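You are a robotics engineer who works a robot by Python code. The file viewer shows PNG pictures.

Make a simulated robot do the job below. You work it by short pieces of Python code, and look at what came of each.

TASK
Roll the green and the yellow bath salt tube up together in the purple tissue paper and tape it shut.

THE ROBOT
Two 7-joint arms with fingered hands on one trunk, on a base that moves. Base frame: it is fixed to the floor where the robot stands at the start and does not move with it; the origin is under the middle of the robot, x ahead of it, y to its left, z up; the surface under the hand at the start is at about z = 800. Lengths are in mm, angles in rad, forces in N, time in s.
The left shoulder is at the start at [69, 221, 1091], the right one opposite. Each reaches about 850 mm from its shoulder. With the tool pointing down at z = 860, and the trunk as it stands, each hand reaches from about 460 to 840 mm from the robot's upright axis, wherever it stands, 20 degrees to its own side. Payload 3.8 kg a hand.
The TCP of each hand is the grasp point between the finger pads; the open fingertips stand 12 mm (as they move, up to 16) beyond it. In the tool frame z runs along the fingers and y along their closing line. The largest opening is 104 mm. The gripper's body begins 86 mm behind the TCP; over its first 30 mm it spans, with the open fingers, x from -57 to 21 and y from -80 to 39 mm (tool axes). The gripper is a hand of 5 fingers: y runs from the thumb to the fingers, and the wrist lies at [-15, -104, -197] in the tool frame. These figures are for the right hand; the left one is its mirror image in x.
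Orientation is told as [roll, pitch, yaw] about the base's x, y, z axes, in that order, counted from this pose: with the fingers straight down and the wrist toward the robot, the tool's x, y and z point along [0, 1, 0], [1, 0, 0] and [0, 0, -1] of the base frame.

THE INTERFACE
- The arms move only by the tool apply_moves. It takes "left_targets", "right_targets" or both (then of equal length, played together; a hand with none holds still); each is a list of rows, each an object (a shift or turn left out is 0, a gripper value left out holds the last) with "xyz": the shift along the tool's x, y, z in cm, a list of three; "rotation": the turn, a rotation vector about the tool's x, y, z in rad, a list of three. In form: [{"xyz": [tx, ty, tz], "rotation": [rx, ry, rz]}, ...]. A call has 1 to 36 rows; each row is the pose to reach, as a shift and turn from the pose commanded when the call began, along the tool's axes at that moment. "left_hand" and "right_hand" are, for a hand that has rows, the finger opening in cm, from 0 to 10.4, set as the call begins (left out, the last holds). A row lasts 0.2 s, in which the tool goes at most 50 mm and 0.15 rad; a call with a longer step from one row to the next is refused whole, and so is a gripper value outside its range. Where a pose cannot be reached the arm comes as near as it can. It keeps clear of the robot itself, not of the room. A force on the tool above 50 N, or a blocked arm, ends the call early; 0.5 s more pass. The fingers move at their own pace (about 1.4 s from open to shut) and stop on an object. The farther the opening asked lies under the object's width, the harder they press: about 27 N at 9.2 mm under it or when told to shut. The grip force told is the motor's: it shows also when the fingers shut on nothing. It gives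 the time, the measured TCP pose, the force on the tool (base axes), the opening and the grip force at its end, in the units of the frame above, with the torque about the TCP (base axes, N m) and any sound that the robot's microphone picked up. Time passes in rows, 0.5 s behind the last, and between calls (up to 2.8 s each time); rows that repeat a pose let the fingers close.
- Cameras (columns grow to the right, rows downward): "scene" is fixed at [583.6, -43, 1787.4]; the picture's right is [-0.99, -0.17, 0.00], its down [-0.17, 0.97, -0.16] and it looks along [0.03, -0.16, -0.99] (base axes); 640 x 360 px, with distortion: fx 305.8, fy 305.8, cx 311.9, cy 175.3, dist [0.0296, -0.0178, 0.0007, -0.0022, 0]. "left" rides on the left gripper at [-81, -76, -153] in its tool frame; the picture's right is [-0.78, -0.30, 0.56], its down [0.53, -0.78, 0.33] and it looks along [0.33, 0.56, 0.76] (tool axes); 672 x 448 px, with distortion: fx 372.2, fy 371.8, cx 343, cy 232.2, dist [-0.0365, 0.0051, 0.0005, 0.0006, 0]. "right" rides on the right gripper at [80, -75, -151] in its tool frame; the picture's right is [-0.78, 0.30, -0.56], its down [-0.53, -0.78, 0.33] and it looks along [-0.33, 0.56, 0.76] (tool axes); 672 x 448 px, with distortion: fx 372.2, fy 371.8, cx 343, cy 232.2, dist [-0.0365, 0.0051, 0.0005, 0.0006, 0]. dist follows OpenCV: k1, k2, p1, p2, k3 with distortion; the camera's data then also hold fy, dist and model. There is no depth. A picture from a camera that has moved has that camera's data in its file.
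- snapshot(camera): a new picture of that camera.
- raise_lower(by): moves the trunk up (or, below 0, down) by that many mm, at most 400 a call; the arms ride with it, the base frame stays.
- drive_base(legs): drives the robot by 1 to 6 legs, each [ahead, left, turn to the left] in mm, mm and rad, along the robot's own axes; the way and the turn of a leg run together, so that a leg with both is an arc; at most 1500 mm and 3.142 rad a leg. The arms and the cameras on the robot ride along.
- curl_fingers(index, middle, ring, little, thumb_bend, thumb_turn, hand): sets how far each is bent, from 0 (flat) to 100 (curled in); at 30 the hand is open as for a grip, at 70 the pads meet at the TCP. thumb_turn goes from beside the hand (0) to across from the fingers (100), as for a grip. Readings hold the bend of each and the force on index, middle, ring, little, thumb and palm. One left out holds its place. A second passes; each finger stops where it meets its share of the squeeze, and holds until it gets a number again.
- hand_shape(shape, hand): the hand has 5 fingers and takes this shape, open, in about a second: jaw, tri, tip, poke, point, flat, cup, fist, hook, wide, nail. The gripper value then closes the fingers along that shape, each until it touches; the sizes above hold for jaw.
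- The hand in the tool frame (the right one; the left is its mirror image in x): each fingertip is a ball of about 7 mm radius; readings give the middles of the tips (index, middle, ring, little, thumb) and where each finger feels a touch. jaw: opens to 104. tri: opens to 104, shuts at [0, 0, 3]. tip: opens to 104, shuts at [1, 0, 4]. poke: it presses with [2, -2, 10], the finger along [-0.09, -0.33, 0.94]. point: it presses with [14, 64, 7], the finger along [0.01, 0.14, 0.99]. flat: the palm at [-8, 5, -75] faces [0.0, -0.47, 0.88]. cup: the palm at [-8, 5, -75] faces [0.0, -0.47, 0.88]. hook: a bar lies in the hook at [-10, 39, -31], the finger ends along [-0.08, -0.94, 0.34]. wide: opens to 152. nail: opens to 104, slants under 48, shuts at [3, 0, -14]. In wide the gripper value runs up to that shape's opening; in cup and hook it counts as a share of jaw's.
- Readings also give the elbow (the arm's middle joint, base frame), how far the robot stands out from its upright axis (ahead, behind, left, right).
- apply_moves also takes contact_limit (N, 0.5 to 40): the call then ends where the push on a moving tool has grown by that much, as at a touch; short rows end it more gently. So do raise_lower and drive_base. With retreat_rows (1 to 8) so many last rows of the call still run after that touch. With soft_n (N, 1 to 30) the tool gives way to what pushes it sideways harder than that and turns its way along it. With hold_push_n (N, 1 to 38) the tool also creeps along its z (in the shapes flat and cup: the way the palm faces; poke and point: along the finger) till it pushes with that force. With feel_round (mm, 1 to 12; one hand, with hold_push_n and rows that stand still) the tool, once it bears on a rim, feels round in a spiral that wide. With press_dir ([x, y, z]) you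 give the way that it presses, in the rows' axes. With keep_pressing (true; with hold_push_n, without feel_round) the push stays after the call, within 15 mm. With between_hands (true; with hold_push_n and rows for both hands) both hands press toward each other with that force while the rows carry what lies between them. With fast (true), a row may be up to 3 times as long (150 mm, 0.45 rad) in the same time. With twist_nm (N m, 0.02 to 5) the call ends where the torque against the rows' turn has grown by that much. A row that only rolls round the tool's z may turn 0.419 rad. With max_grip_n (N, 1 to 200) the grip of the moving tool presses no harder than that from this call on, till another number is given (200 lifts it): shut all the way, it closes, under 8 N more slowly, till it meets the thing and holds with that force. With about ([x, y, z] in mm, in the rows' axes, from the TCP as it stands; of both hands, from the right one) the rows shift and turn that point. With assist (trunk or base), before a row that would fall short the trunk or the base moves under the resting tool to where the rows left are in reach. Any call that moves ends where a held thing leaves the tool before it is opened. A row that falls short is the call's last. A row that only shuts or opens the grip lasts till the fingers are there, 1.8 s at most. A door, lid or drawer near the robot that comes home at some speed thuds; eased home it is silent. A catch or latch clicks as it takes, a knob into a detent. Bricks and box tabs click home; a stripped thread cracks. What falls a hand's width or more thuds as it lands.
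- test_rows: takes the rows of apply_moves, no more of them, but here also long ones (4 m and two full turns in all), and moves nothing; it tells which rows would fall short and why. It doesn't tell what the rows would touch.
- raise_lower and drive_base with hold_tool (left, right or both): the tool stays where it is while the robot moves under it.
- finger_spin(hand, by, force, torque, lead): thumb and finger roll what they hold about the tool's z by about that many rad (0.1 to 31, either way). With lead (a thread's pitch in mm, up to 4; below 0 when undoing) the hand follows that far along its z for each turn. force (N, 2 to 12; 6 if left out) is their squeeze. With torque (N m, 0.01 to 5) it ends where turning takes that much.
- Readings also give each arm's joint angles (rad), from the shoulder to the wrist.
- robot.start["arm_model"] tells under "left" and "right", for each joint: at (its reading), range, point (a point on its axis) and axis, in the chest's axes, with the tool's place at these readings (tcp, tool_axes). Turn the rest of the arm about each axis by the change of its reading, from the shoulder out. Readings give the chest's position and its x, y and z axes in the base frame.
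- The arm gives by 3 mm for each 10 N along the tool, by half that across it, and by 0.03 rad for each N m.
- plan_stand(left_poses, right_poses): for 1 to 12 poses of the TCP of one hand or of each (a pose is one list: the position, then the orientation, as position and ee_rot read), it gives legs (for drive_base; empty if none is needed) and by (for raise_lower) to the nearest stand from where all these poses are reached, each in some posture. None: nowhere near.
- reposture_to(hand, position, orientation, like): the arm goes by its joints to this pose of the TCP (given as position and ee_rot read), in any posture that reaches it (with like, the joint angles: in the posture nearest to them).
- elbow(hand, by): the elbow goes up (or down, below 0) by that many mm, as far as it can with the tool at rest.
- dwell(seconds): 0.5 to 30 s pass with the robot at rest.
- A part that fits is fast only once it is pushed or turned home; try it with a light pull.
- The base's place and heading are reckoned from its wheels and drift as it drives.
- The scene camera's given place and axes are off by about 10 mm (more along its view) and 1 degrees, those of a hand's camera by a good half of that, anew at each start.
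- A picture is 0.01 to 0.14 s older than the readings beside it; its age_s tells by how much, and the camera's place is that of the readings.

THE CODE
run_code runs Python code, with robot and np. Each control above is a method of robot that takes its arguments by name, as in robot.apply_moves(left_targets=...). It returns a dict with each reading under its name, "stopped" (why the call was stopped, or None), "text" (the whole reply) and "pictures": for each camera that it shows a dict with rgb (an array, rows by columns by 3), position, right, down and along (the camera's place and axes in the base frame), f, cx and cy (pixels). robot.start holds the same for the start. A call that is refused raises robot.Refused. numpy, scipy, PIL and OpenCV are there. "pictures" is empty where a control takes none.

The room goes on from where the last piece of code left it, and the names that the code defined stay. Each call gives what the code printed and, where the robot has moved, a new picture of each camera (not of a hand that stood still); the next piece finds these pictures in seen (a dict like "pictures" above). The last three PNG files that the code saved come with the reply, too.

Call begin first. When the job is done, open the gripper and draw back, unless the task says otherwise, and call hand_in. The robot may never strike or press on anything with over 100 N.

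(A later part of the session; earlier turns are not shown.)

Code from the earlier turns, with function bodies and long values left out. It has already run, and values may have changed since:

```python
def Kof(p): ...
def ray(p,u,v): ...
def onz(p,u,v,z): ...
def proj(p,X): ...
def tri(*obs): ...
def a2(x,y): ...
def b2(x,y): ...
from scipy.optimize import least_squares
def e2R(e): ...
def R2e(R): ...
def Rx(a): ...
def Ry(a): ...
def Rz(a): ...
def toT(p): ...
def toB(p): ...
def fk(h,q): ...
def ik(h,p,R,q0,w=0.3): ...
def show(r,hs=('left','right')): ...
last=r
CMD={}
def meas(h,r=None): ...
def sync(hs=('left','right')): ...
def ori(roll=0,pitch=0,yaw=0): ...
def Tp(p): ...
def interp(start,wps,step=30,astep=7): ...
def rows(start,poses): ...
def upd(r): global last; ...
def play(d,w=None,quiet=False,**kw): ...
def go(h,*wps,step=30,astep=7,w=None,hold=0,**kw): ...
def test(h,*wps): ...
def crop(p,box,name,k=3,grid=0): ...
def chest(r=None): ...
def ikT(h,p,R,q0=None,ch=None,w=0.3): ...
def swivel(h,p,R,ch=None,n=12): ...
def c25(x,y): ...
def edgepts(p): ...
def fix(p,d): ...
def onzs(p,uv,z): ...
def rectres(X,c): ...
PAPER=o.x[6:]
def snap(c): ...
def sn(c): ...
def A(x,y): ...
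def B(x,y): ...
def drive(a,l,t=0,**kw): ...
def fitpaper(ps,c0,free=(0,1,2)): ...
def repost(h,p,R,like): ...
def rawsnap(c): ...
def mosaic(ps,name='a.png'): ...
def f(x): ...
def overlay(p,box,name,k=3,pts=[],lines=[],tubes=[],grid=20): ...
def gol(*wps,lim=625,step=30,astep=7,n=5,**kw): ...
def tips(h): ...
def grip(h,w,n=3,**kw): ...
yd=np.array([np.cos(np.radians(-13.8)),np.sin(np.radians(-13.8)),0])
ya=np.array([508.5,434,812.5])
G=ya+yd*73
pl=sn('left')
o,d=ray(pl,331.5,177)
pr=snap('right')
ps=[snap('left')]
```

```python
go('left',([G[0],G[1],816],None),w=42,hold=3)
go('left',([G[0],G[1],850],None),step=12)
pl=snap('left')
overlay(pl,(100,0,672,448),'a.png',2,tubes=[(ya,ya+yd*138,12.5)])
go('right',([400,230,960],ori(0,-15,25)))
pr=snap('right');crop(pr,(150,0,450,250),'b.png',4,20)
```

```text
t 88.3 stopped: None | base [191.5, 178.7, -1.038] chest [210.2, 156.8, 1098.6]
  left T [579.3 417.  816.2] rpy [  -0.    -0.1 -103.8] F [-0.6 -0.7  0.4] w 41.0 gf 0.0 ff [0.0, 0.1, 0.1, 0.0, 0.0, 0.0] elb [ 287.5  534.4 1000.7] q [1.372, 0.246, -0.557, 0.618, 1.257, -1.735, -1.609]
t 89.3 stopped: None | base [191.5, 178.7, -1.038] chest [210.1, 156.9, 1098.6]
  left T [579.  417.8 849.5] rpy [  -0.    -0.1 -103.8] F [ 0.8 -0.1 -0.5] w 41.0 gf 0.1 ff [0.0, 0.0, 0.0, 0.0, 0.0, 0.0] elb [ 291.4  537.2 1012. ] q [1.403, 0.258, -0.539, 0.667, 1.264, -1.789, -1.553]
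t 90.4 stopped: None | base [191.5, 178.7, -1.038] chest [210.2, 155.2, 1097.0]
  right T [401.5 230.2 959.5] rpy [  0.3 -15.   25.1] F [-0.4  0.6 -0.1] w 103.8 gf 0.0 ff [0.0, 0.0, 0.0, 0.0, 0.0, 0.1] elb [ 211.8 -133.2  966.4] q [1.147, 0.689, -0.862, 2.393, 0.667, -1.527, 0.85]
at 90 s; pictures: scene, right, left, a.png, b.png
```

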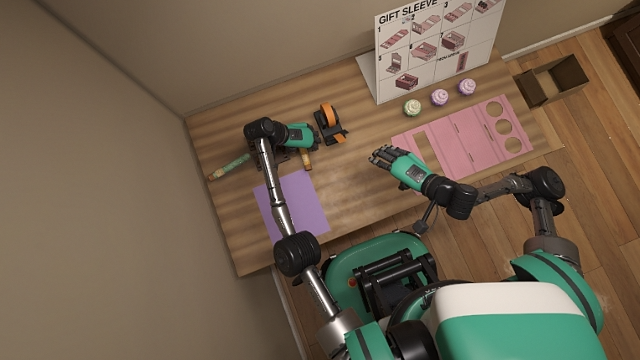

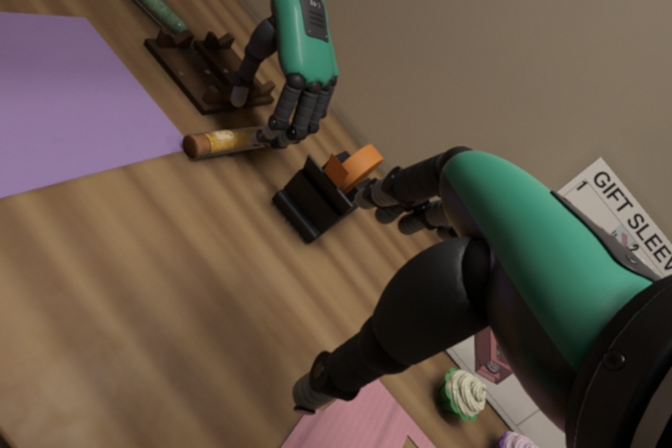

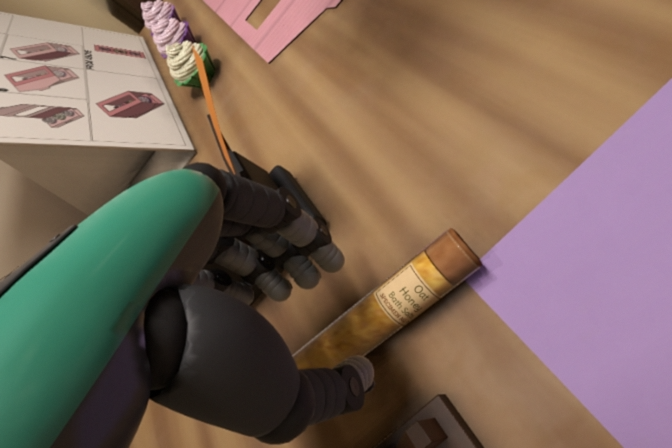

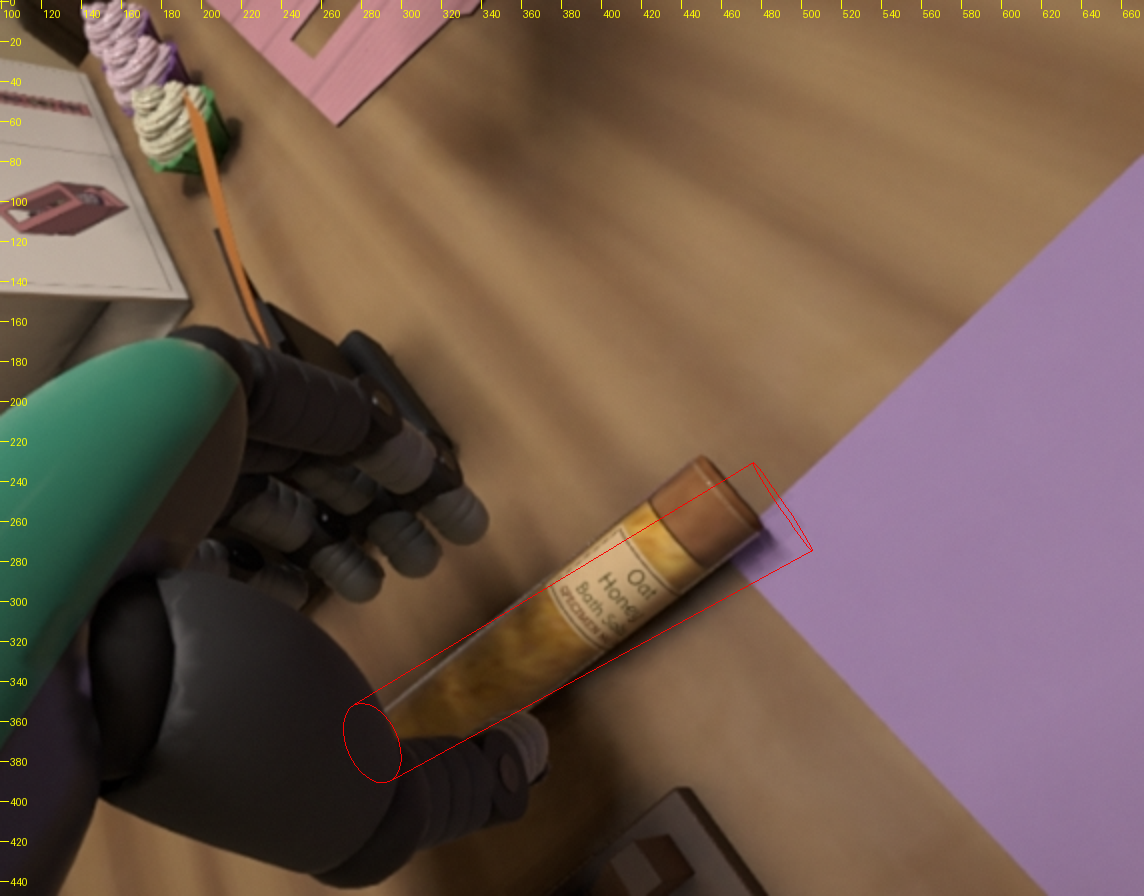

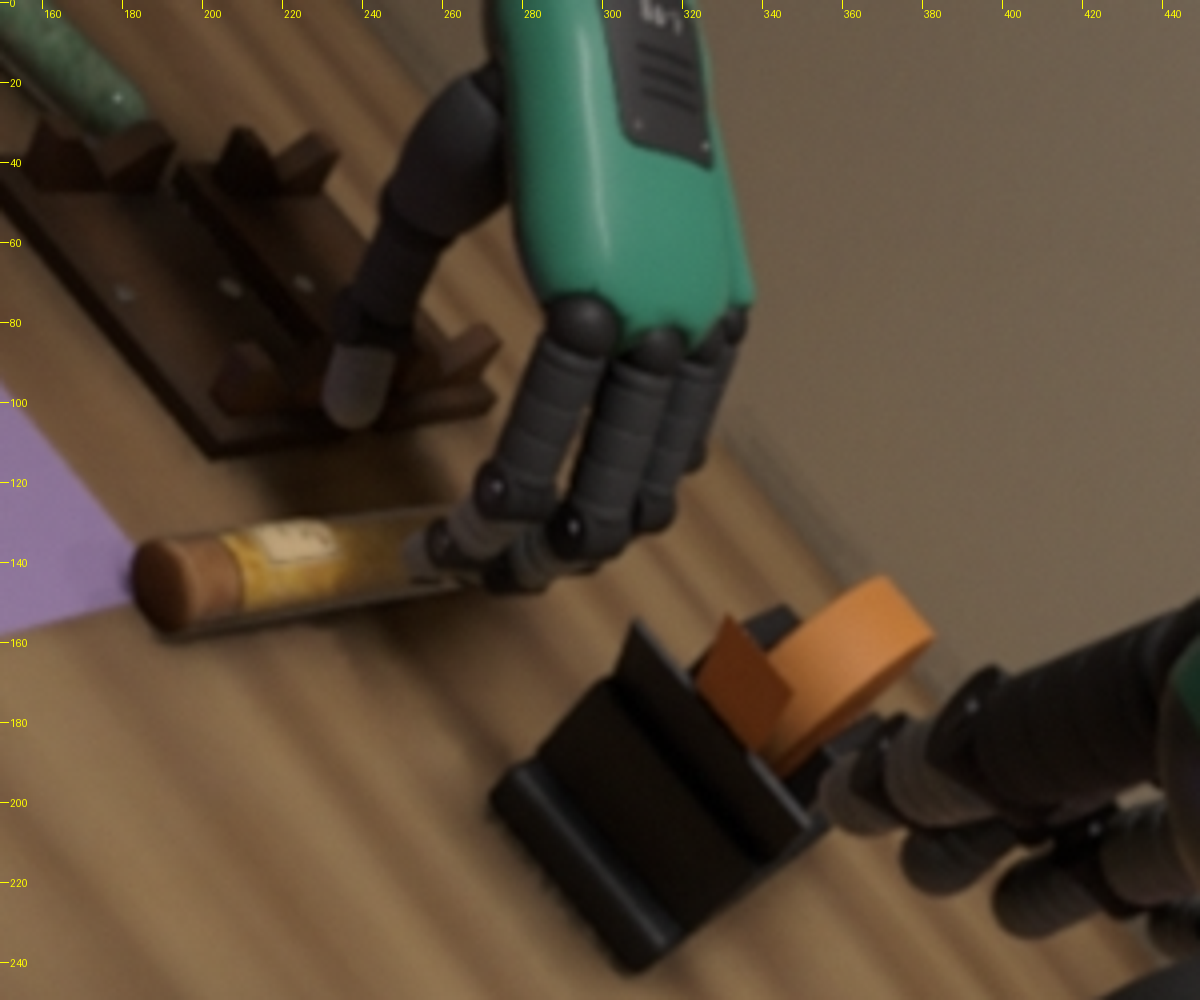

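```python
def fittube(obs,cap,a0,ang0,z=812.5,rad=12.5):
    # obs: list of (pic,u,v) on the silhouette; cap: (pic,u,v) centre of the cap face
    def f(x):
        a=np.array([x[0],x[1],z]);d=np.array([np.cos(np.radians(x[2])),np.sin(np.radians(x[2])),0]);res=[]
        for p,u,v in obs:
            o,r=ray(p,u,v);n=np.cross(r,d);n/=np.linalg.norm(n);res.append(abs((o-a)@n)-rad)
        res.append((onz(*cap,z)-a)@d)
        return res
    o=least_squares(f,[a0[0],a0[1],ang0]);print('tube',o.x,o.fun)
    return np.array([o.x[0],o.x[1],z]),np.array([np.cos(np.radians(o.x[2])),np.sin(np.radians(o.x[2])),0]),o.x[2]
def K(x,y): return (100+x/2-.5,y/2-.5)
ya,yd,yang=fittube([(pl,*K(700,456)),(pl,*K(385,711)),(pl,*K(765,533)),(pl,*K(520,712))],(pl,*K(734,493)),onz(pl,*K(734,493),812.5),-6)
G=ya+yd*77
go('left',([G[0],G[1],850],ori(0,0,yang-90)),step=10,contact_limit=4)
go('left',([G[0],G[1],816],None),step=5,contact_limit=3)
r=grip('left',14,n=8,max_grip_n=8);print(last['left_touch'],last['left_fingertips'])
go('left',([G[0],G[1],828],None),step=4,hold=4)
print(last.get('left_mean force'),last['left_ft_torque'],last['left_touch'])
```

```text
tube [514.2 422.7  -6.2] [-0.2 -0.7  0.1 -0.9 -0. ]
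t 91.4 stopped: None | base [191.5, 178.8, -1.038] chest [210.3, 155.3, 1097.0]
  left T [590.5 415.  849.8] rpy [ -0.1  -0.1 -96.4] F [-0.4  0.7 -0.1] w 41.0 gf 0.1 ff [0.0, 0.0, 0.0, 0.0, 0.1, 0.0] elb [ 292.   539.  1006.7] q [1.393, 0.264, -0.52, 0.691, 1.246, -1.726, -1.44]
t 93.2 stopped: None | base [191.5, 178.8, -1.038] chest [210.3, 155.2, 1097.0]
  left T [591.5 416.2 815.3] rpy [ -0.1  -0.1 -96.4] F [ 0.5  0.1 -1. ] w 41.0 gf 0.1 ff [0.0, 0.1, 0.0, 0.1, 0.0, 0.0] elb [288.9 535.3 997.2] q [1.361, 0.248, -0.525, 0.635, 1.23, -1.674, -1.501]
t 95.5 stopped: None | base [191.5, 178.7, -1.038] chest [210.3, 155.3, 1097.0]
  left T [591.4 416.4 815.4] rpy [  0.1  -0.1 -96.4] F [0.7 0.3 0.3] w 21.9 gf 8.2 ff [4.1, 1.6, 0.9, 0.0, 6.6, 0.0] elb [288.9 535.3 997.2] q [1.361, 0.248, -0.525, 0.637, 1.23, -1.672, -1.501]
[[-5.8, 12.7, 4.0], [10.8, 11.5, 3.3], [27.0, 10.9, -0.6], None, [0.9, -11.9, 2.9]] [[-5.5, 17.4, 4.1], [11.3, 18.1, 3.3], [27.4, 16.4, 0.8], [41.9, 14.6, -12.0], [0.4, -17.7, 3.1]]
t 97.0 stopped: None | base [191.5, 178.8, -1.038] chest [210.3, 155.2, 1097.0]
  left T [590.  414.4 827.2] rpy [  0.1  -0.1 -96.4] F [-0.4  0.  -1.2] w 21.6 gf 8.3 ff [4.0, 1.5, 1.0, 0.1, 6.6, 0.0] elb [ 290.6  538.9 1000.5] q [1.367, 0.255, -0.52, 0.665, 1.232, -1.693, -1.477]
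[0.2, 0.07, -0.65] [0.02, -0.01, 0.04] [[-5.6, 13.4, 3.6], [10.9, 12.0, 3.4], [26.6, 10.5, -0.4], None, [1.2, -11.7, 4.0]]
at 97 s; pictures: scene, left
```

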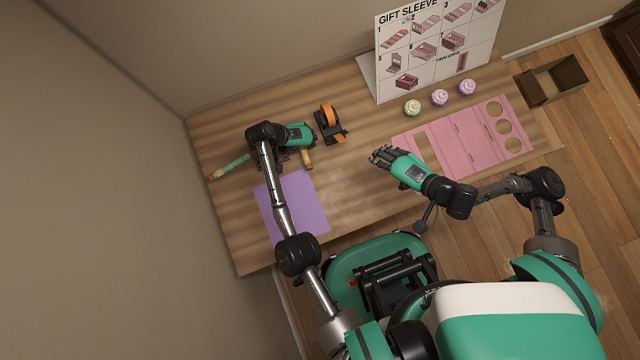

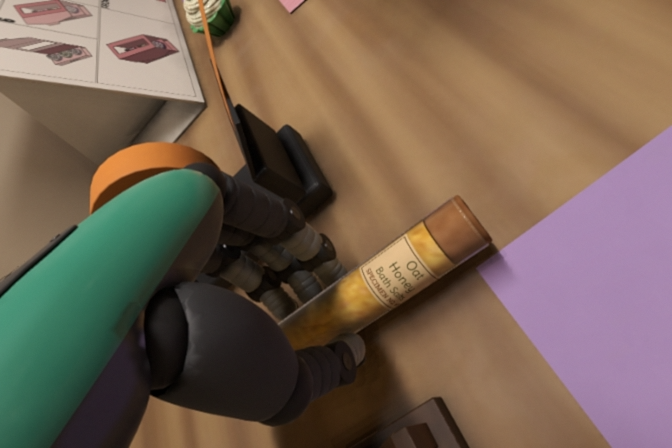

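```python
go('left',([G[0],G[1],850],None),step=8)
gol(([500,470,850],ori(0,0,-70)),([430,524,840],ori(0,0,-0.4)),step=20,astep=5)
print(last['left_touch'],last['left_fingertips'])
pl=snap('left');p,R=meas('left')
ca=p+R@np.array([-77,0.3,3.5]);cb=p+R@np.array([61,0.3,3.5])
overlay(pl,(150,100,672,448),'a.png',2.2,tubes=[(ca,cb,12.5)])
fitpaper([pl],PAPER)
```

```text
t 98.1 stopped: None | base [191.5, 178.8, -1.038] chest [210.3, 155.2, 1097.0]
  left T [591.  415.3 849.3] rpy [  0.1  -0.1 -96.4] F [-0.1 -0.6  0.5] w 21.6 gf 7.8 ff [3.8, 1.6, 1.0, 0.0, 6.6, 0.0] elb [ 288.9  537.5 1004.4] q [1.391, 0.26, -0.511, 0.691, 1.236, -1.728, -1.443]
elbow tucked [214.1 565.4 888.1]
t 105.1 stopped: None | base [191.5, 178.7, -1.038] chest [209.4, 157.3, 1099.0]
  left T [430.5 524.5 840.1] rpy [-0.1  0.1 -0.2] F [-0.1 -0.5 -0.4] w 20.7 gf 8.1 ff [4.0, 1.8, 1.0, 0.0, 7.0, 0.1] elb [ 80.1 583.1 821.6] q [0.326, 0.36, 0.089, 2.257, 0.356, -1.719, 0.169]
[[-7.3, 12.9, 4.2], [11.0, 12.1, 3.7], [27.1, 10.9, 0.6], None, [0.7, -12.5, 3.3]] [[-6.4, 19.0, 3.3], [11.3, 18.1, 3.3], [27.8, 16.7, -0.2], [41.9, 14.6, -12.0], [0.4, -17.7, 3.1]]
paper [417.8 523.   -0.1 218.9 190.2] res 0.38 90
at 105 s; pictures: scene, left, a.png
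```

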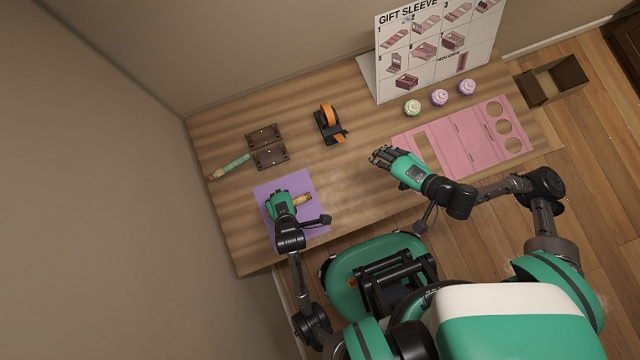

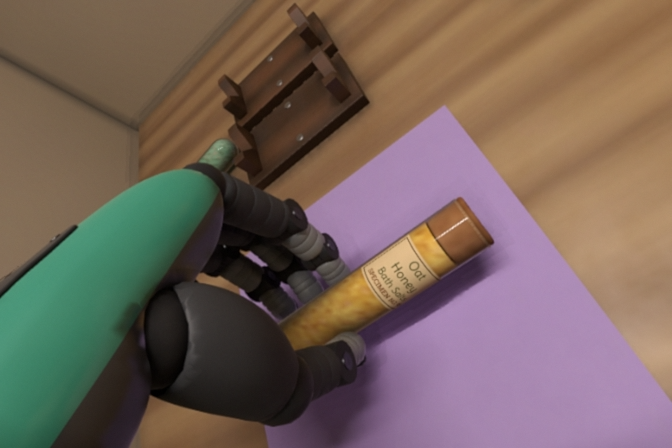

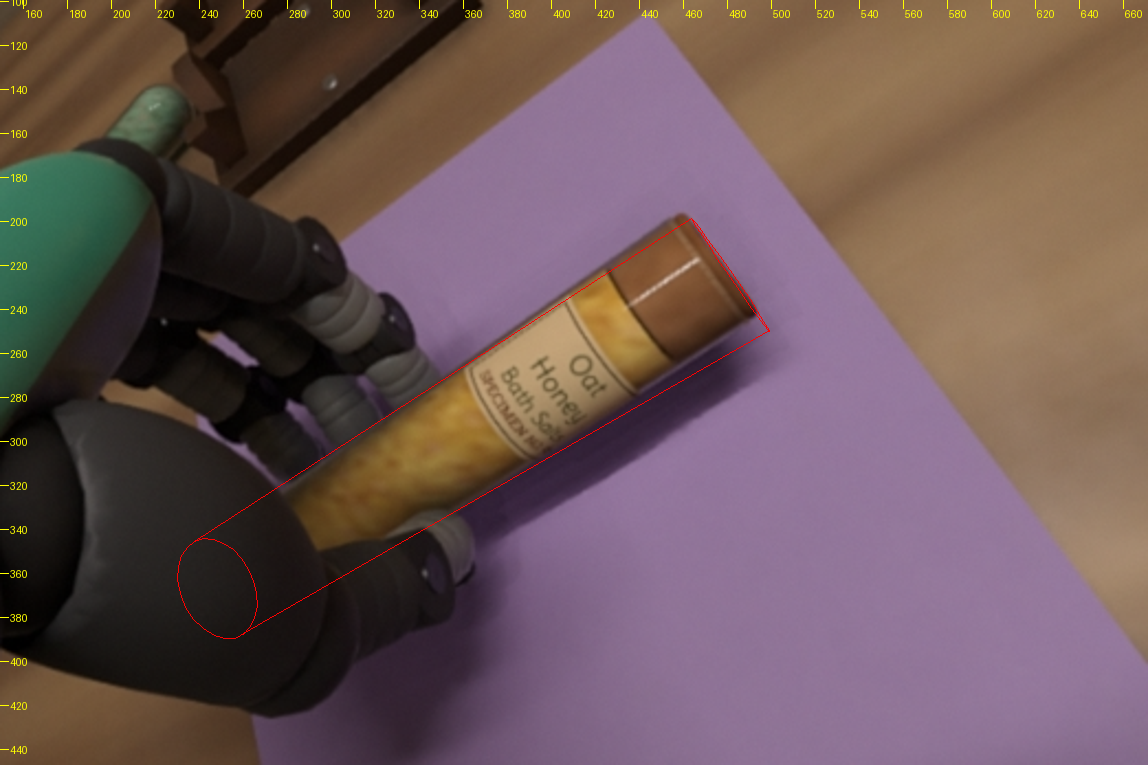

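```python
go('left',([427,524.5,826],ori(0,0,-1.6)),step=8)
go('left',([427,524.5,815],None),step=2,contact_limit=2)
grip('left',26,n=3,quiet=True);grip('left',40,n=2)
go('left',([427,524.5,860],None),step=12)
pl=snap('left')
overlay(pl,(150,100,672,448),'a.png',2.2,tubes=[([427,447.5,813],[427,585.5,813],12.5)])
```

```text
t 105.9 stopped: None | base [191.5, 178.8, -1.038] chest [209.3, 157.3, 1099.0]
  left T [427.3 525.3 824.7] rpy [-0.1  0.2 -1.5] F [ 0.2 -1.  -0.8] w 20.7 gf 8.6 ff [4.1, 1.9, 0.9, 0.0, 6.9, 0.0] elb [ 66.9 587.9 823.7] q [0.281, 0.36, 0.096, 2.255, 0.365, -1.674, 0.145]
TXT ["stopped in row 6 (left hand): the force on the tool changed by as much as was asked; the commanded pose now lies on the row's line, as far along as the tool got"]
t 107.9 stopped: stopped in row 6 (left hand): the force on the tool changed by as much as was asked; the commanded pose now lies on the row's line, as far along as the tool got | base [191.5, 178.7, -1.038] chest [209.2, 157.4, 1099.0]
  left T [427.3 525.9 816.5] rpy [-0.1  0.1 -1.5] F [ 0.1 -0.2 -0.3] w 20.2 gf 8.0 ff [3.7, 2.3, 0.8, 0.0, 7.0, 0.0] elb [ 60.  586.  819.7] q [0.26, 0.356, 0.094, 2.246, 0.36, -1.644, 0.141]
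t 110.3 stopped: None | base [191.5, 178.8, -1.038] chest [209.3, 157.3, 1099.0]
  left T [427.5 526.  816.3] rpy [-0.1  0.1 -1.5] F [-0.3 -0.2  0.4] w 38.7 gf 0.1 ff [0.0, 0.0, 0.0, 0.1, 0.0, 0.0] elb [ 60.  586.  819.7] q [0.258, 0.356, 0.094, 2.246, 0.358, -1.644, 0.141]
t 111.5 stopped: None | base [191.5, 178.8, -1.038] chest [209.2, 157.3, 1099.0]
  left T [424.7 523.5 860. ] rpy [-0.1  0.1 -1.5] F [ 0.5  0.6 -0.4] w 38.7 gf 0.1 ff [0.0, 0.1, 0.0, 0.0, 0.0, 0.0] elb [ 87.2 589.8 827.8] q [0.372, 0.375, 0.096, 2.279, 0.394, -1.784, 0.166]
at 112 s; pictures: scene, left, a.png
```

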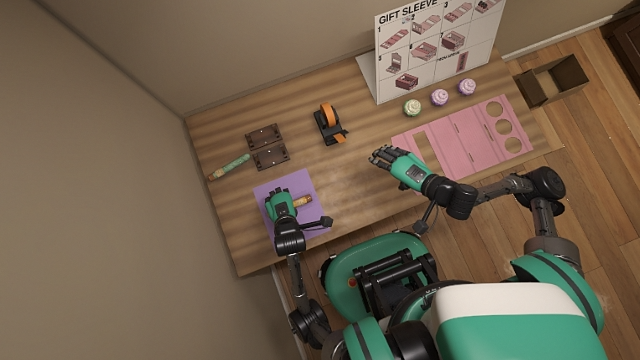

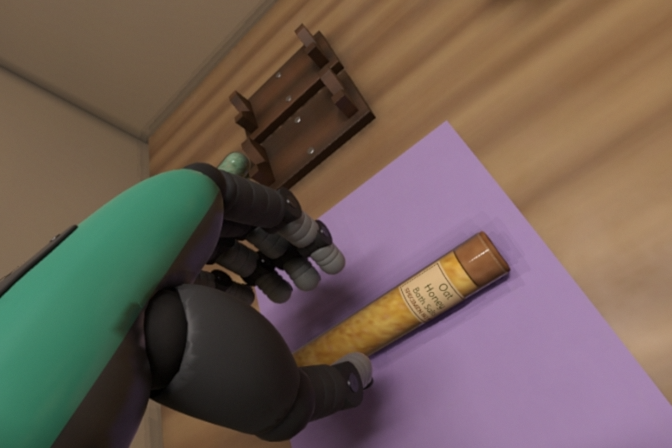

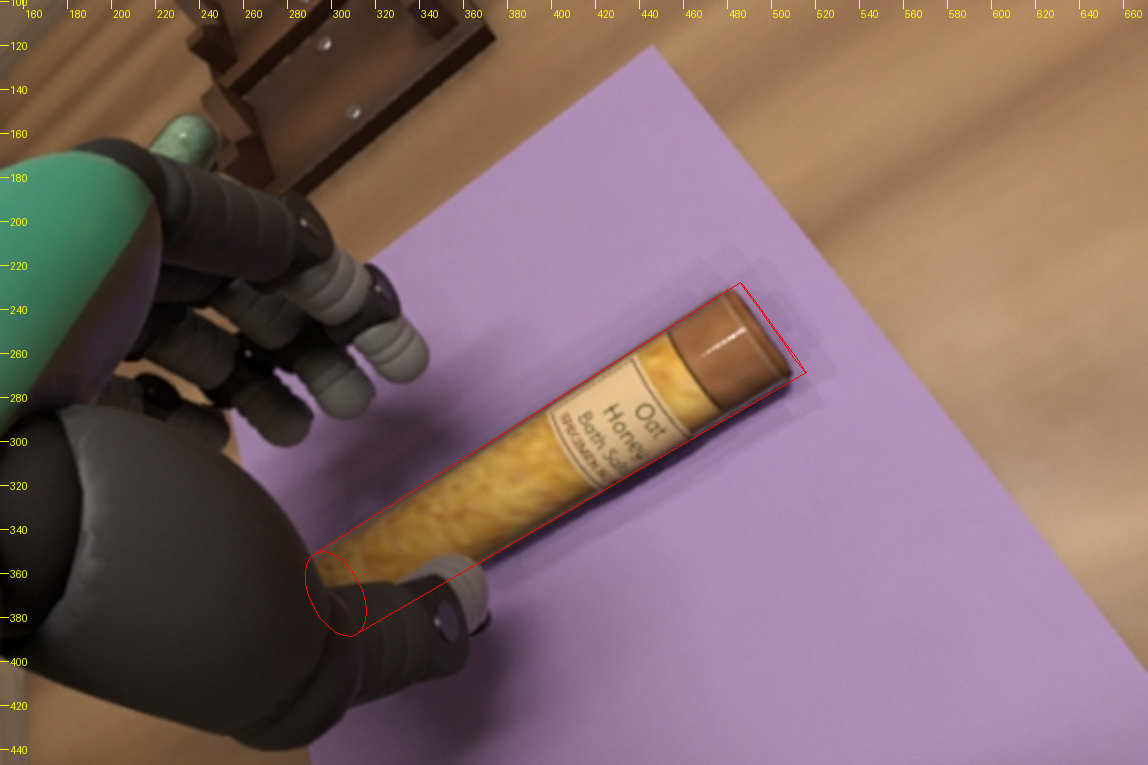

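```python
gol(([450,540,890],ori(0,0,0)),([600,635,880],ori(0,0,11.7)),step=25)
pl=snap('left')
ga=np.array([604,731.3,812.5]);gd=np.array([np.cos(np.radians(-78.3)),np.sin(np.radians(-78.3)),0])
overlay(pl,(150,100,672,448),'a.png',2.2,tubes=[(ga,ga+gd*138,12.5)])
print(last['stands out'])
```

```text
t 114.4 stopped: None | base [191.5, 178.7, -1.038] chest [209.5, 157.1, 1099.0]
  left T [599.7 633.5 880.6] rpy [ 0.1 -0.2 11.5] F [-1.  -0.3  0.1] w 38.7 gf 0.1 ff [0.0, 0.0, 0.0, 0.0, 0.0, 0.1] elb [212.2 602.3 905.1] q [0.915, 0.431, 0.012, 1.473, 0.3, -1.548, 0.119]
[712.0, 380.0, 446.0, 453.0]
at 114 s; pictures: scene, left, a.png
```

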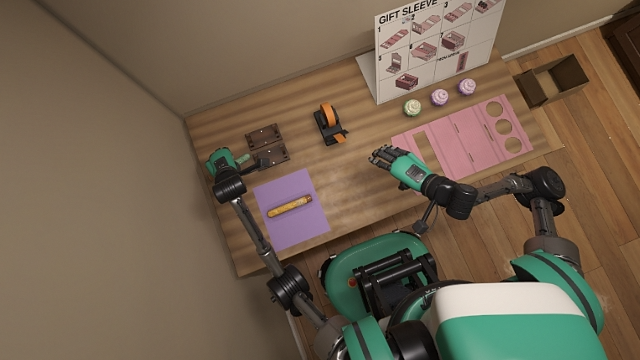

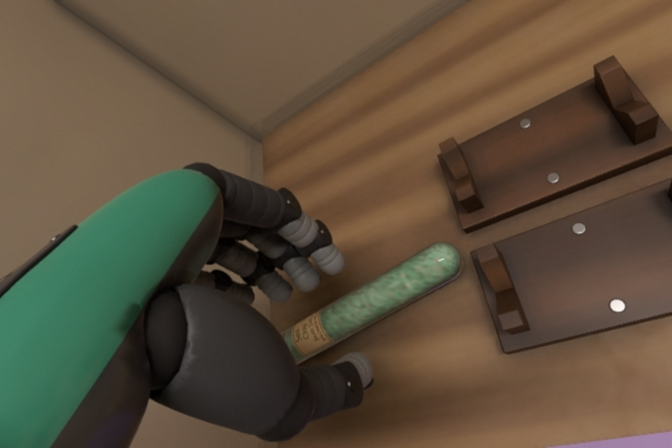

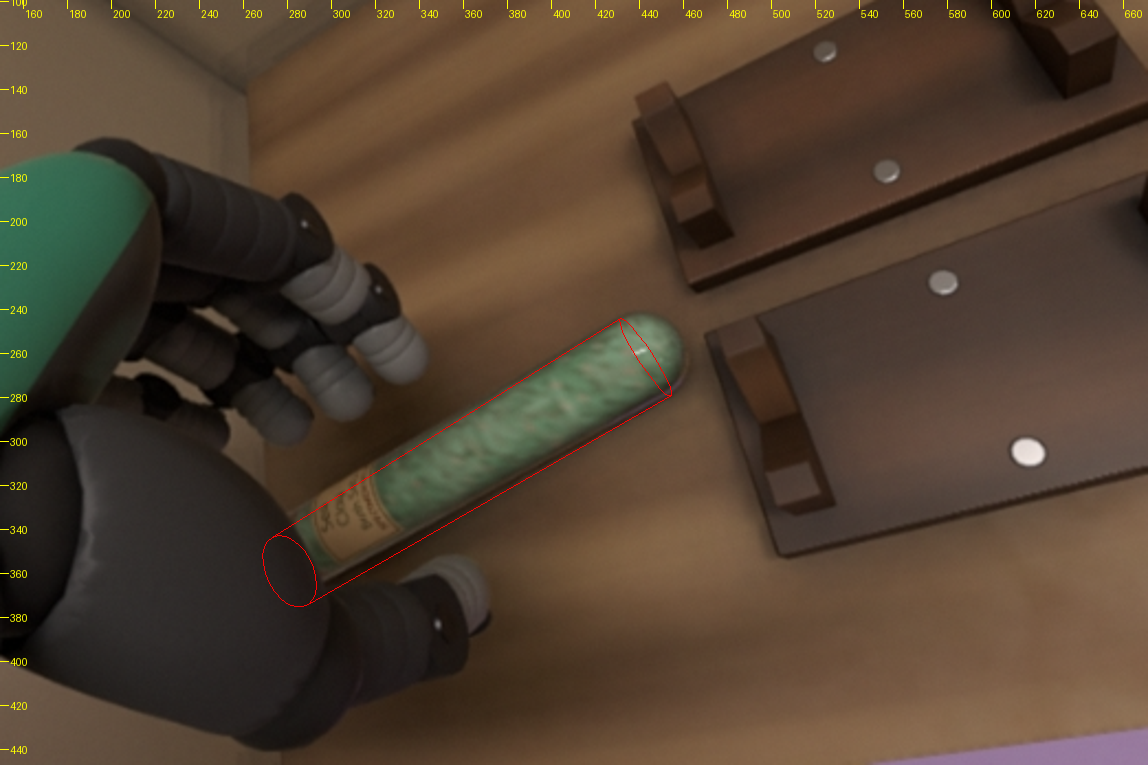

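```python
G=np.array([621,655.5])
gol(([G[0],G[1],850],ori(0,0,9.5)),step=12,contact_limit=4)
go('left',([G[0],G[1],815.7],None),step=5,contact_limit=3)
r=grip('left',14,n=8,max_grip_n=8);print(last['left_touch'],last['left_fingertips'])
go('left',([G[0],G[1],830],None),step=4,hold=4)
print(last.get('left_mean force'),last['left_ft_torque'],last['left_touch'])
pl=snap('left');p,R=meas('left')
overlay(pl,(150,100,672,448),'a.png',2.2,tubes=[(p+R@np.array([77,0.3,3.5]),p+R@np.array([-61,0.3,3.5]),12.5)])
```

```text
t 116.5 stopped: None | base [191.5, 178.8, -1.038] chest [209.4, 157.2, 1099.0]
  left T [620.8 653.8 850.5] rpy [ 0.1 -0.1  9.6] F [0.9 0.5 0.3] w 38.7 gf 0.0 ff [0.0, 0.1, 0.0, 0.0, 0.0, 0.0] elb [216.3 604.1 916.8] q [0.944, 0.438, 0.012, 1.307, 0.332, -1.422, 0.033]
t 118.4 stopped: None | base [191.5, 178.8, -1.038] chest [209.3, 157.3, 1099.0]
  left T [621.6 653.7 816.7] rpy [ 0.1 -0.1  9.6] F [ 0.1 -0.1  0.1] w 38.7 gf 0.1 ff [0.0, 0.0, 0.0, 0.0, 0.0, 0.0] elb [210.1 599.2 905.8] q [0.897, 0.426, 0.014, 1.276, 0.325, -1.344, 0.03]
t 120.5 stopped: None | base [191.5, 178.8, -1.038] chest [209.4, 157.2, 1099.0]
  left T [621.7 653.7 816.6] rpy [ 0.1 -0.1  9.6] F [-0.1 -0.1  0.6] w 22.0 gf 7.8 ff [4.4, 1.0, 1.3, 0.0, 6.8, 0.0] elb [210.1 599.2 905.8] q [0.897, 0.426, 0.014, 1.276, 0.325, -1.344, 0.03]
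[[-7.0, 14.3, 4.5], [10.2, 13.1, 3.8], [26.6, 11.1, 1.5], None, [0.1, -11.4, 2.9]] [[-6.5, 18.9, 4.0], [11.1, 19.0, 4.0], [28.0, 16.9, -0.9], [43.1, 15.6, -12.1], [-1.0, -17.2, 3.0]]
t 122.2 stopped: None | base [191.5, 178.8, -1.038] chest [209.4, 157.2, 1099.0]
  left T [621.1 653.5 831. ] rpy [ 0.1 -0.1  9.6] F [-0.8  0.  -0.7] w 21.2 gf 7.6 ff [3.9, 1.5, 1.1, 0.0, 6.5, 0.0] elb [210.6 603.5 911.5] q [0.916, 0.431, 0.012, 1.292, 0.328, -1.377, 0.031]
[-0.02, -0.06, -0.58] [-0.04, 0.0, 0.04] [[-6.7, 13.9, 3.7], [10.3, 13.0, 2.8], [27.0, 11.9, 1.7], None, [0.6, -12.1, 3.0]]
at 122 s; pictures: scene, left, a.png
```

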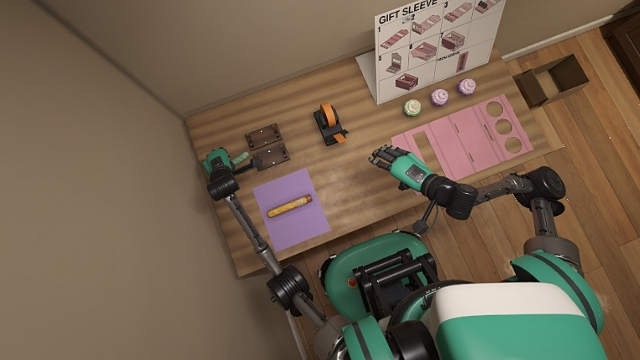

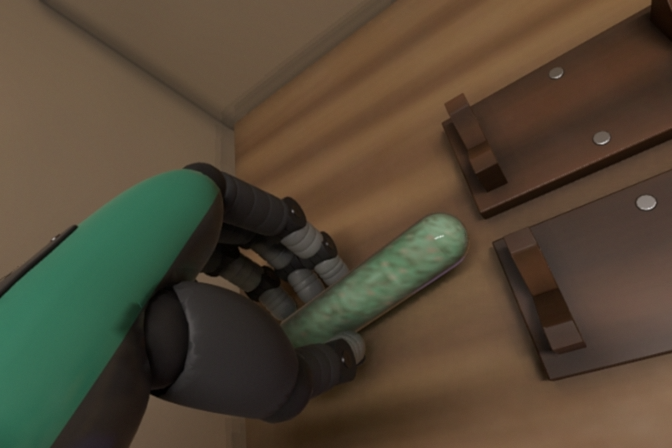

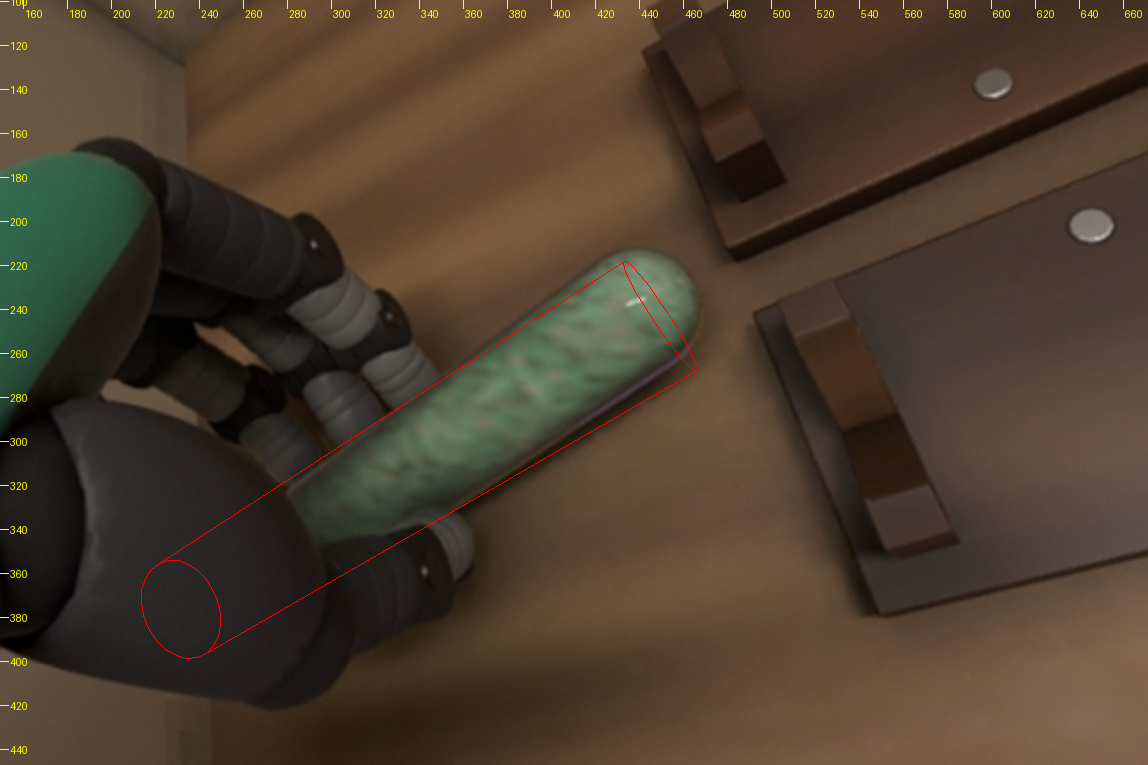

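```python
go('left',([G[0],G[1]-3,856],None),step=8)
gol(([540,620,856],ori(0,0,3)),([473,524,845],ori(0,0,-1.8)),step=20,astep=5)
go('left',([473,524,826],None),step=8)
go('left',([473,524,815],None),step=2,contact_limit=2)
grip('left',26,n=3,quiet=True);grip('left',31,n=2)
p,R=CMD['left']
go('left',([p[0],p[1],865],None),step=8)
pl=snap('left')
overlay(pl,(150,100,672,448),'a.png',2.2,tubes=[([427,449,813],[427,587,813],12.5),([473,462,813],[473,600,813],12.5)])
```

```text
t 123.4 stopped: None | base [191.5, 178.8, -1.038] chest [209.3, 157.2, 1099.0]
  left T [620.3 651.1 856.2] rpy [ 0.1 -0.1  9.6] F [-0.5  0.4 -1.2] w 21.8 gf 8.3 ff [3.7, 1.3, 1.3, 0.0, 6.5, 0.0] elb [218.  602.5 916.7] q [0.955, 0.436, 0.007, 1.312, 0.326, -1.435, 0.04]
t 127.0 stopped: None | base [191.5, 178.8, -1.038] chest [210.3, 156.6, 1100.7]
  left T [474.7 522.4 844.6] rpy [ 0.  -0.2 -1.8] F [-0.3  0.1 -1.1] w 21.6 gf 8.0 ff [3.7, 1.4, 1.2, 0.0, 6.4, 0.1] elb [116.  588.5 835.9] q [0.469, 0.372, 0.028, 2.1, 0.367, -1.686, 0.15]
t 127.9 stopped: None | base [191.5, 178.8, -1.038] chest [210.5, 156.5, 1100.6]
  left T [473.2 523.5 825.3] rpy [-0.1 -0.1 -1.8] F [ 0.2 -0.3 -0.5] w 21.6 gf 8.6 ff [3.9, 1.4, 1.2, 0.0, 6.4, 0.0] elb [106.8 585.5 831.2] q [0.424, 0.368, 0.026, 2.089, 0.356, -1.634, 0.145]
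TXT ["stopped in row 6 (left hand): the force on the tool changed by as much as was asked; the commanded pose now lies on the row's line, as far along as the tool got"]
t 129.8 stopped: stopped in row 6 (left hand): the force on the tool changed by as much as was asked; the commanded pose now lies on the row's line, as far along as the tool got | base [191.5, 178.7, -1.038] chest [210.4, 156.6, 1100.6]
  left T [472.6 523.1 817. ] rpy [ 0.  -0.1 -1.8] F [-0.6  0.  -0.6] w 22.7 gf 7.7 ff [3.8, 2.1, 1.2, 0.1, 6.8, 0.1] elb [ 99.6 584.  831.4] q [0.407, 0.367, 0.023, 2.08, 0.349, -1.607, 0.143]
t 131.5 stopped: None | base [191.5, 178.7, -1.038] chest [210.4, 156.6, 1100.7]
  left T [473.  523.7 816.6] rpy [-0.1 -0.1 -1.8] F [ 0.9 -0.3  0.5] w 31.2 gf 0.0 ff [0.0, 0.0, 0.0, 0.0, 0.1, 0.1] elb [ 99.9 585.7 829.8] q [0.403, 0.367, 0.024, 2.084, 0.351, -1.607, 0.143]
t 133.4 stopped: None | base [191.5, 178.7, -1.038] chest [210.5, 156.6, 1100.7]
  left T [471.6 522.4 866.4] rpy [-0.1 -0.2 -1.8] F [-0.7 -1.   0.1] w 31.3 gf 0.0 ff [0.0, 0.0, 0.0, 0.0, 0.0, 0.0] elb [129.6 587.6 845. ] q [0.518, 0.38, 0.028, 2.114, 0.386, -1.745, 0.161]
at 133 s; pictures: scene, left, a.png
```

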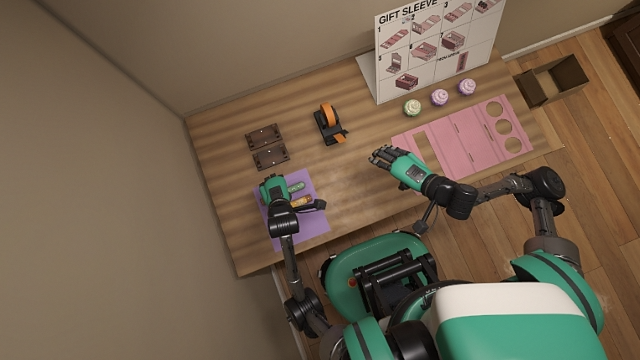

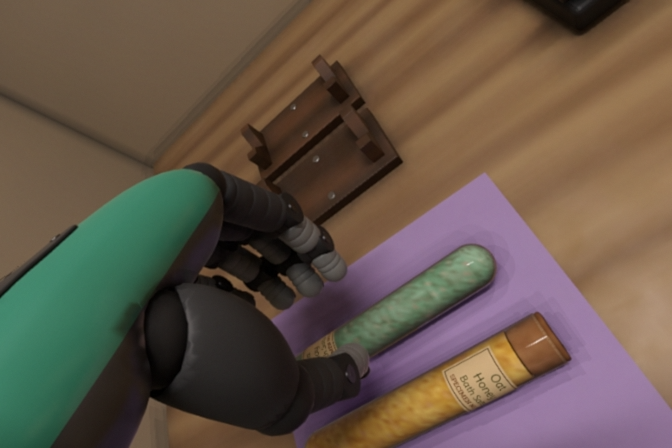

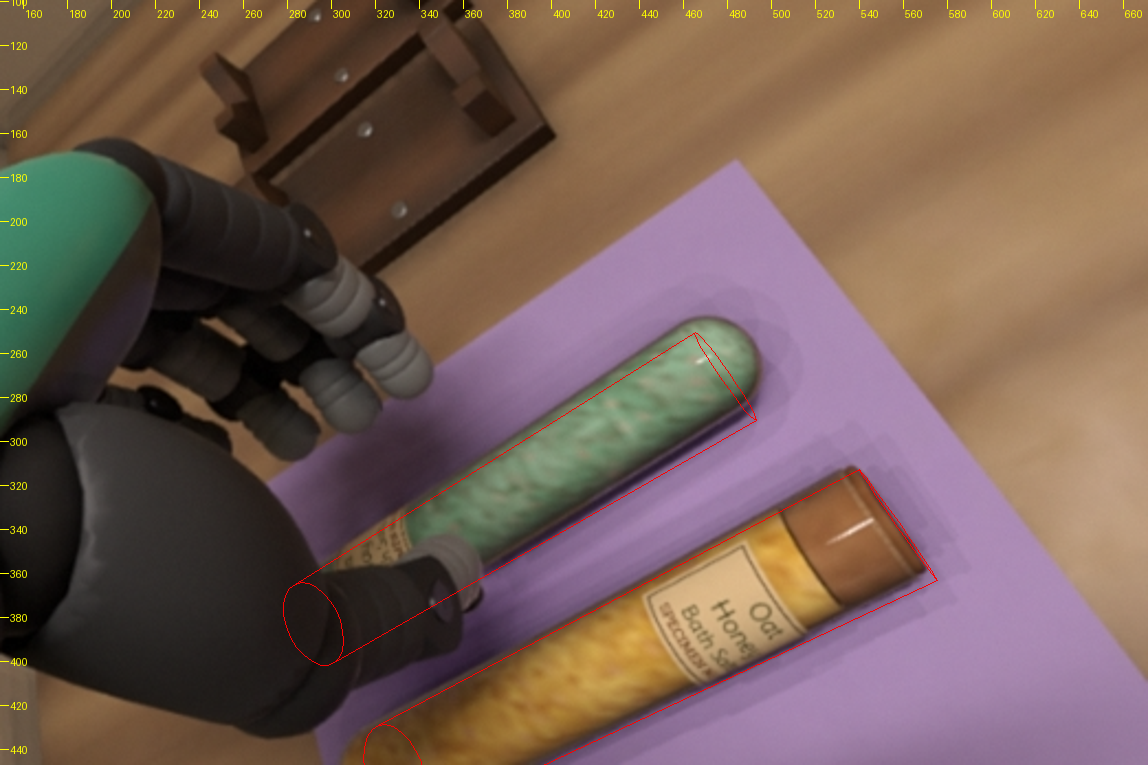

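```python
go('left',([451,523,865],ori(0,0,-1)),w=90,hold=5)
go('left',([451,523,816.5],None),step=6,contact_limit=3)
for w in (78,68,60,54,50):
    grip('left',w,n=2,quiet=True,max_grip_n=4);print(w,last['left_gripper_width'],last['left_finger forces'],last.get('left_touch'))
grip('left',62,n=2,quiet=True)
go('left',([451,523,865],None),step=10)
pl=snap('left')
overlay(pl,(150,100,672,448),'a.png',2.2,tubes=[([438.5,449,813],[438.5,587,813],12.5),([463.5,462,813],[463.5,600,813],12.5)])
fitpaper([pl],PAPER)
```

```text
t 134.8 stopped: None | base [191.5, 178.7, -1.038] chest [210.5, 156.5, 1100.7]
  left T [451.1 523.4 864.9] rpy [ 0.  -0.1 -1.2] F [-1.3  0.5  0.2] w 90.3 gf 0.1 ff [0.0, 0.0, 0.0, 0.1, 0.0, 0.1] elb [112.  590.1 837.3] q [0.457, 0.384, 0.054, 2.194, 0.387, -1.77, 0.176]
t 137.1 stopped: None | base [191.5, 178.8, -1.038] chest [210.4, 156.6, 1100.7]
  left T [451.7 523.3 816.1] rpy [ 0.1 -0.1 -1.2] F [-0.2  0.4  0.5] w 90.3 gf 0.1 ff [0.0, 0.1, 0.0, 0.1, 0.0, 0.0] elb [ 81.  588.6 823.3] q [0.337, 0.372, 0.049, 2.162, 0.353, -1.621, 0.159]
78 76.8 [0.0, 0.0, 0.1, 0.0, 0.0, 0.1] [None, None, None, None, [0.5, -12.3, 1.9]]
68 67.5 [0.1, 0.0, 0.1, 0.0, 0.0, 0.0] [None, None, None, None, [0.5, -12.3, 1.9]]
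60 58.7 [0.1, 0.1, 0.0, 0.1, 0.1, 0.1] [None, None, None, None, [0.5, -12.3, 1.9]]
54 53.6 [0.1, 0.0, 0.0, 0.0, 0.0, 0.0] [None, None, None, None, [0.5, -12.3, 1.9]]
50 50.2 [0.1, 0.0, 0.1, 0.0, 0.1, 0.0] [None, None, None, None, [0.5, -12.3, 1.9]]
t 144.6 stopped: None | base [191.5, 178.7, -1.038] chest [210.4, 156.6, 1100.7]
  left T [450.9 522.7 865.5] rpy [ 0.  -0.2 -1.2] F [ 1.1 -0.8  0.2] w 62.4 gf 0.1 ff [0.1, 0.0, 0.1, 0.0, 0.0, 0.1] elb [111.2 592.9 835.6] q [0.454, 0.387, 0.056, 2.196, 0.393, -1.768, 0.18]
paper [418.5 523.9  -0.5 218.9 190.2] res 0.14 76
at 145 s; pictures: scene, left, a.png
```

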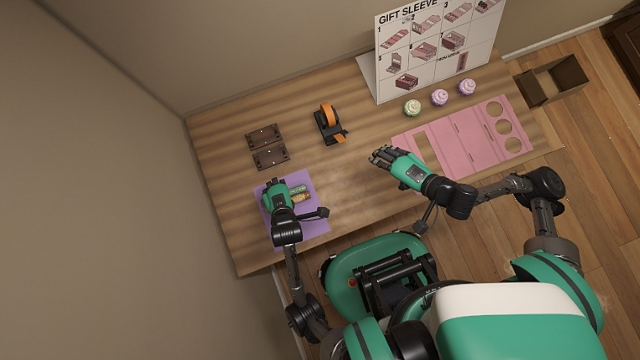

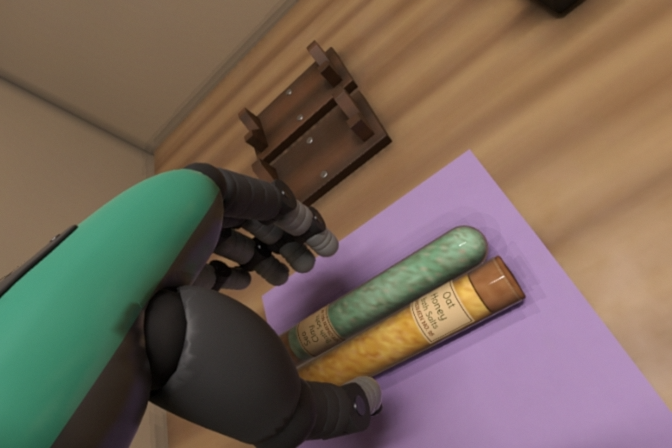

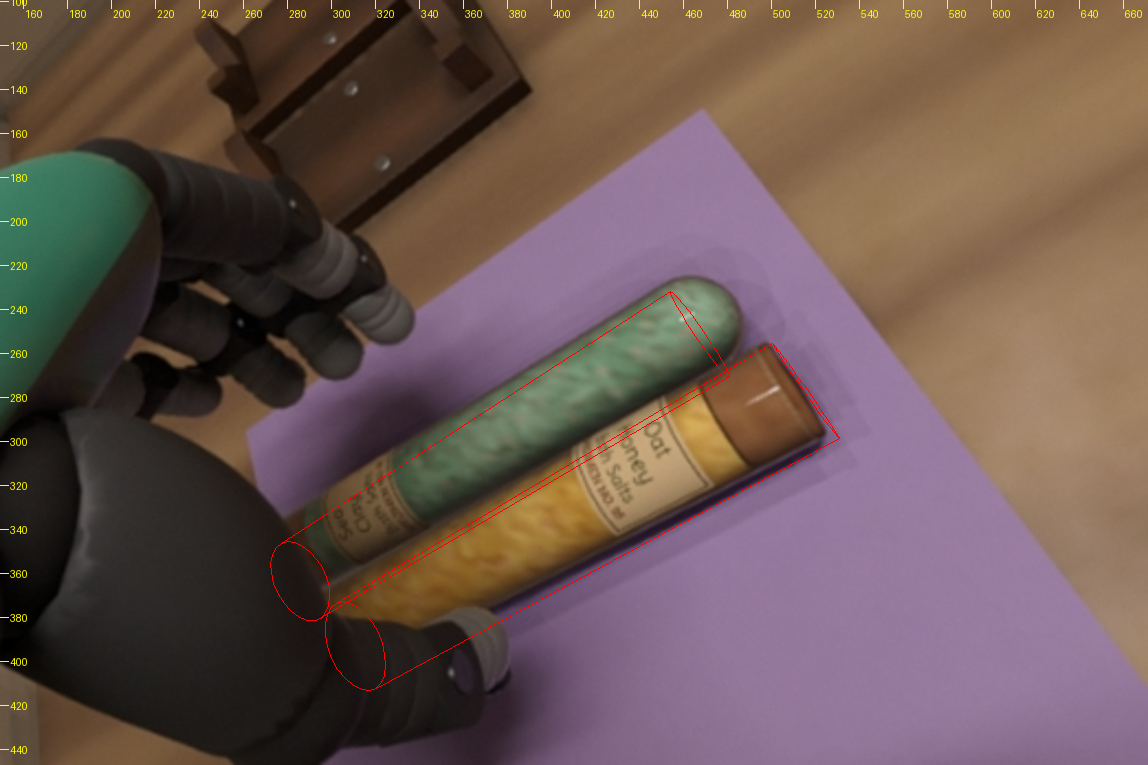

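```python
PAPER[:3]=[418.3,523.5,-0.4]
go('right',([440,60,980],ori(0,-10,10)))
drive(-135,5)
gol(([362,520,860],ori(0,0,0)))
pl=snap('left');PAPER=fitpaper([pl],PAPER)
grip('left',50,n=2)
print(last['left_fingertips'])
```

```text
t 146.4 stopped: None | base [191.5, 178.8, -1.038] chest [209.5, 157.7, 1101.3]
  right T [441.   60.4 979.6] rpy [ 0.2 -9.9 10.4] F [-0.8  0.8  0.4] w 103.8 gf 0.1 ff [0.1, 0.1, 0.0, 0.0, 0.0, 0.0] elb [ 129.  -216.3 1013.6] q [1.03, 1.105, -0.546, 2.307, 0.972, -1.431, 0.747]
t 148.3 stopped: None | base [132.2, 297.6, -1.049] chest [149.3, 272.8, 1099.7]
  left T [319.  530.3 865. ] rpy [ 0.  -0.1 -1.2] F [-0.3  0.1  0.8] w 62.4 gf 0.1 ff [0.0, 0.1, 0.1, 0.1, 0.1, 0.1] elb [-20.7 600.1 837.5] q [0.45, 0.387, 0.054, 2.192, 0.391, -1.763, 0.178]
  right T [310.1  68.4 978.4] rpy [ 0.2 -9.9 10.4] F [-0.5  0.2  0. ] w 103.8 gf 0.0 ff [0.0, 0.0, 0.0, 0.0, 0.1, 0.0] elb [   1.1 -211.5 1012.6] q [1.031, 1.103, -0.546, 2.309, 0.969, -1.433, 0.747]
[574.0, 363.0, 398.0, 552.0] [-187.   266.6    0. ] -1.1032727092233543
t 149.2 stopped: None | base [132.2, 297.5, -1.049] chest [149.1, 273.2, 1099.8]
  left T [362.3 519.4 860.1] rpy [-0.2  0.1 -0.2] F [-0.9  0.8  0.5] w 62.4 gf 0.1 ff [0.0, 0.0, 0.0, 0.1, 0.0, 0.1] elb [ 10.4 590.7 848. ] q [0.572, 0.365, -0.035, 2.028, 0.339, -1.712, 0.195]
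paper [419.7 523.2  -0.4 218.9 190.2] res 0.06 108
t 150.3 stopped: None | base [132.2, 297.5, -1.049] chest [149.1, 273.2, 1099.8]
  left T [361.9 519.6 859.9] rpy [-0.1 -0.1 -0.2] F [ 0.1 -0.5 -0.3] w 50.6 gf 0.0 ff [0.0, 0.0, 0.0, 0.0, 0.0, 0.0] elb [ 10.3 589.7 848.5] q [0.569, 0.365, -0.033, 2.032, 0.339, -1.709, 0.195]
[[-6.1, 32.5, 4.1], [11.0, 32.8, 3.8], [27.0, 32.9, 1.0], [42.5, 34.0, -12.0], [-0.4, -32.7, 2.9]]
at 150 s; pictures: scene, right, left
```

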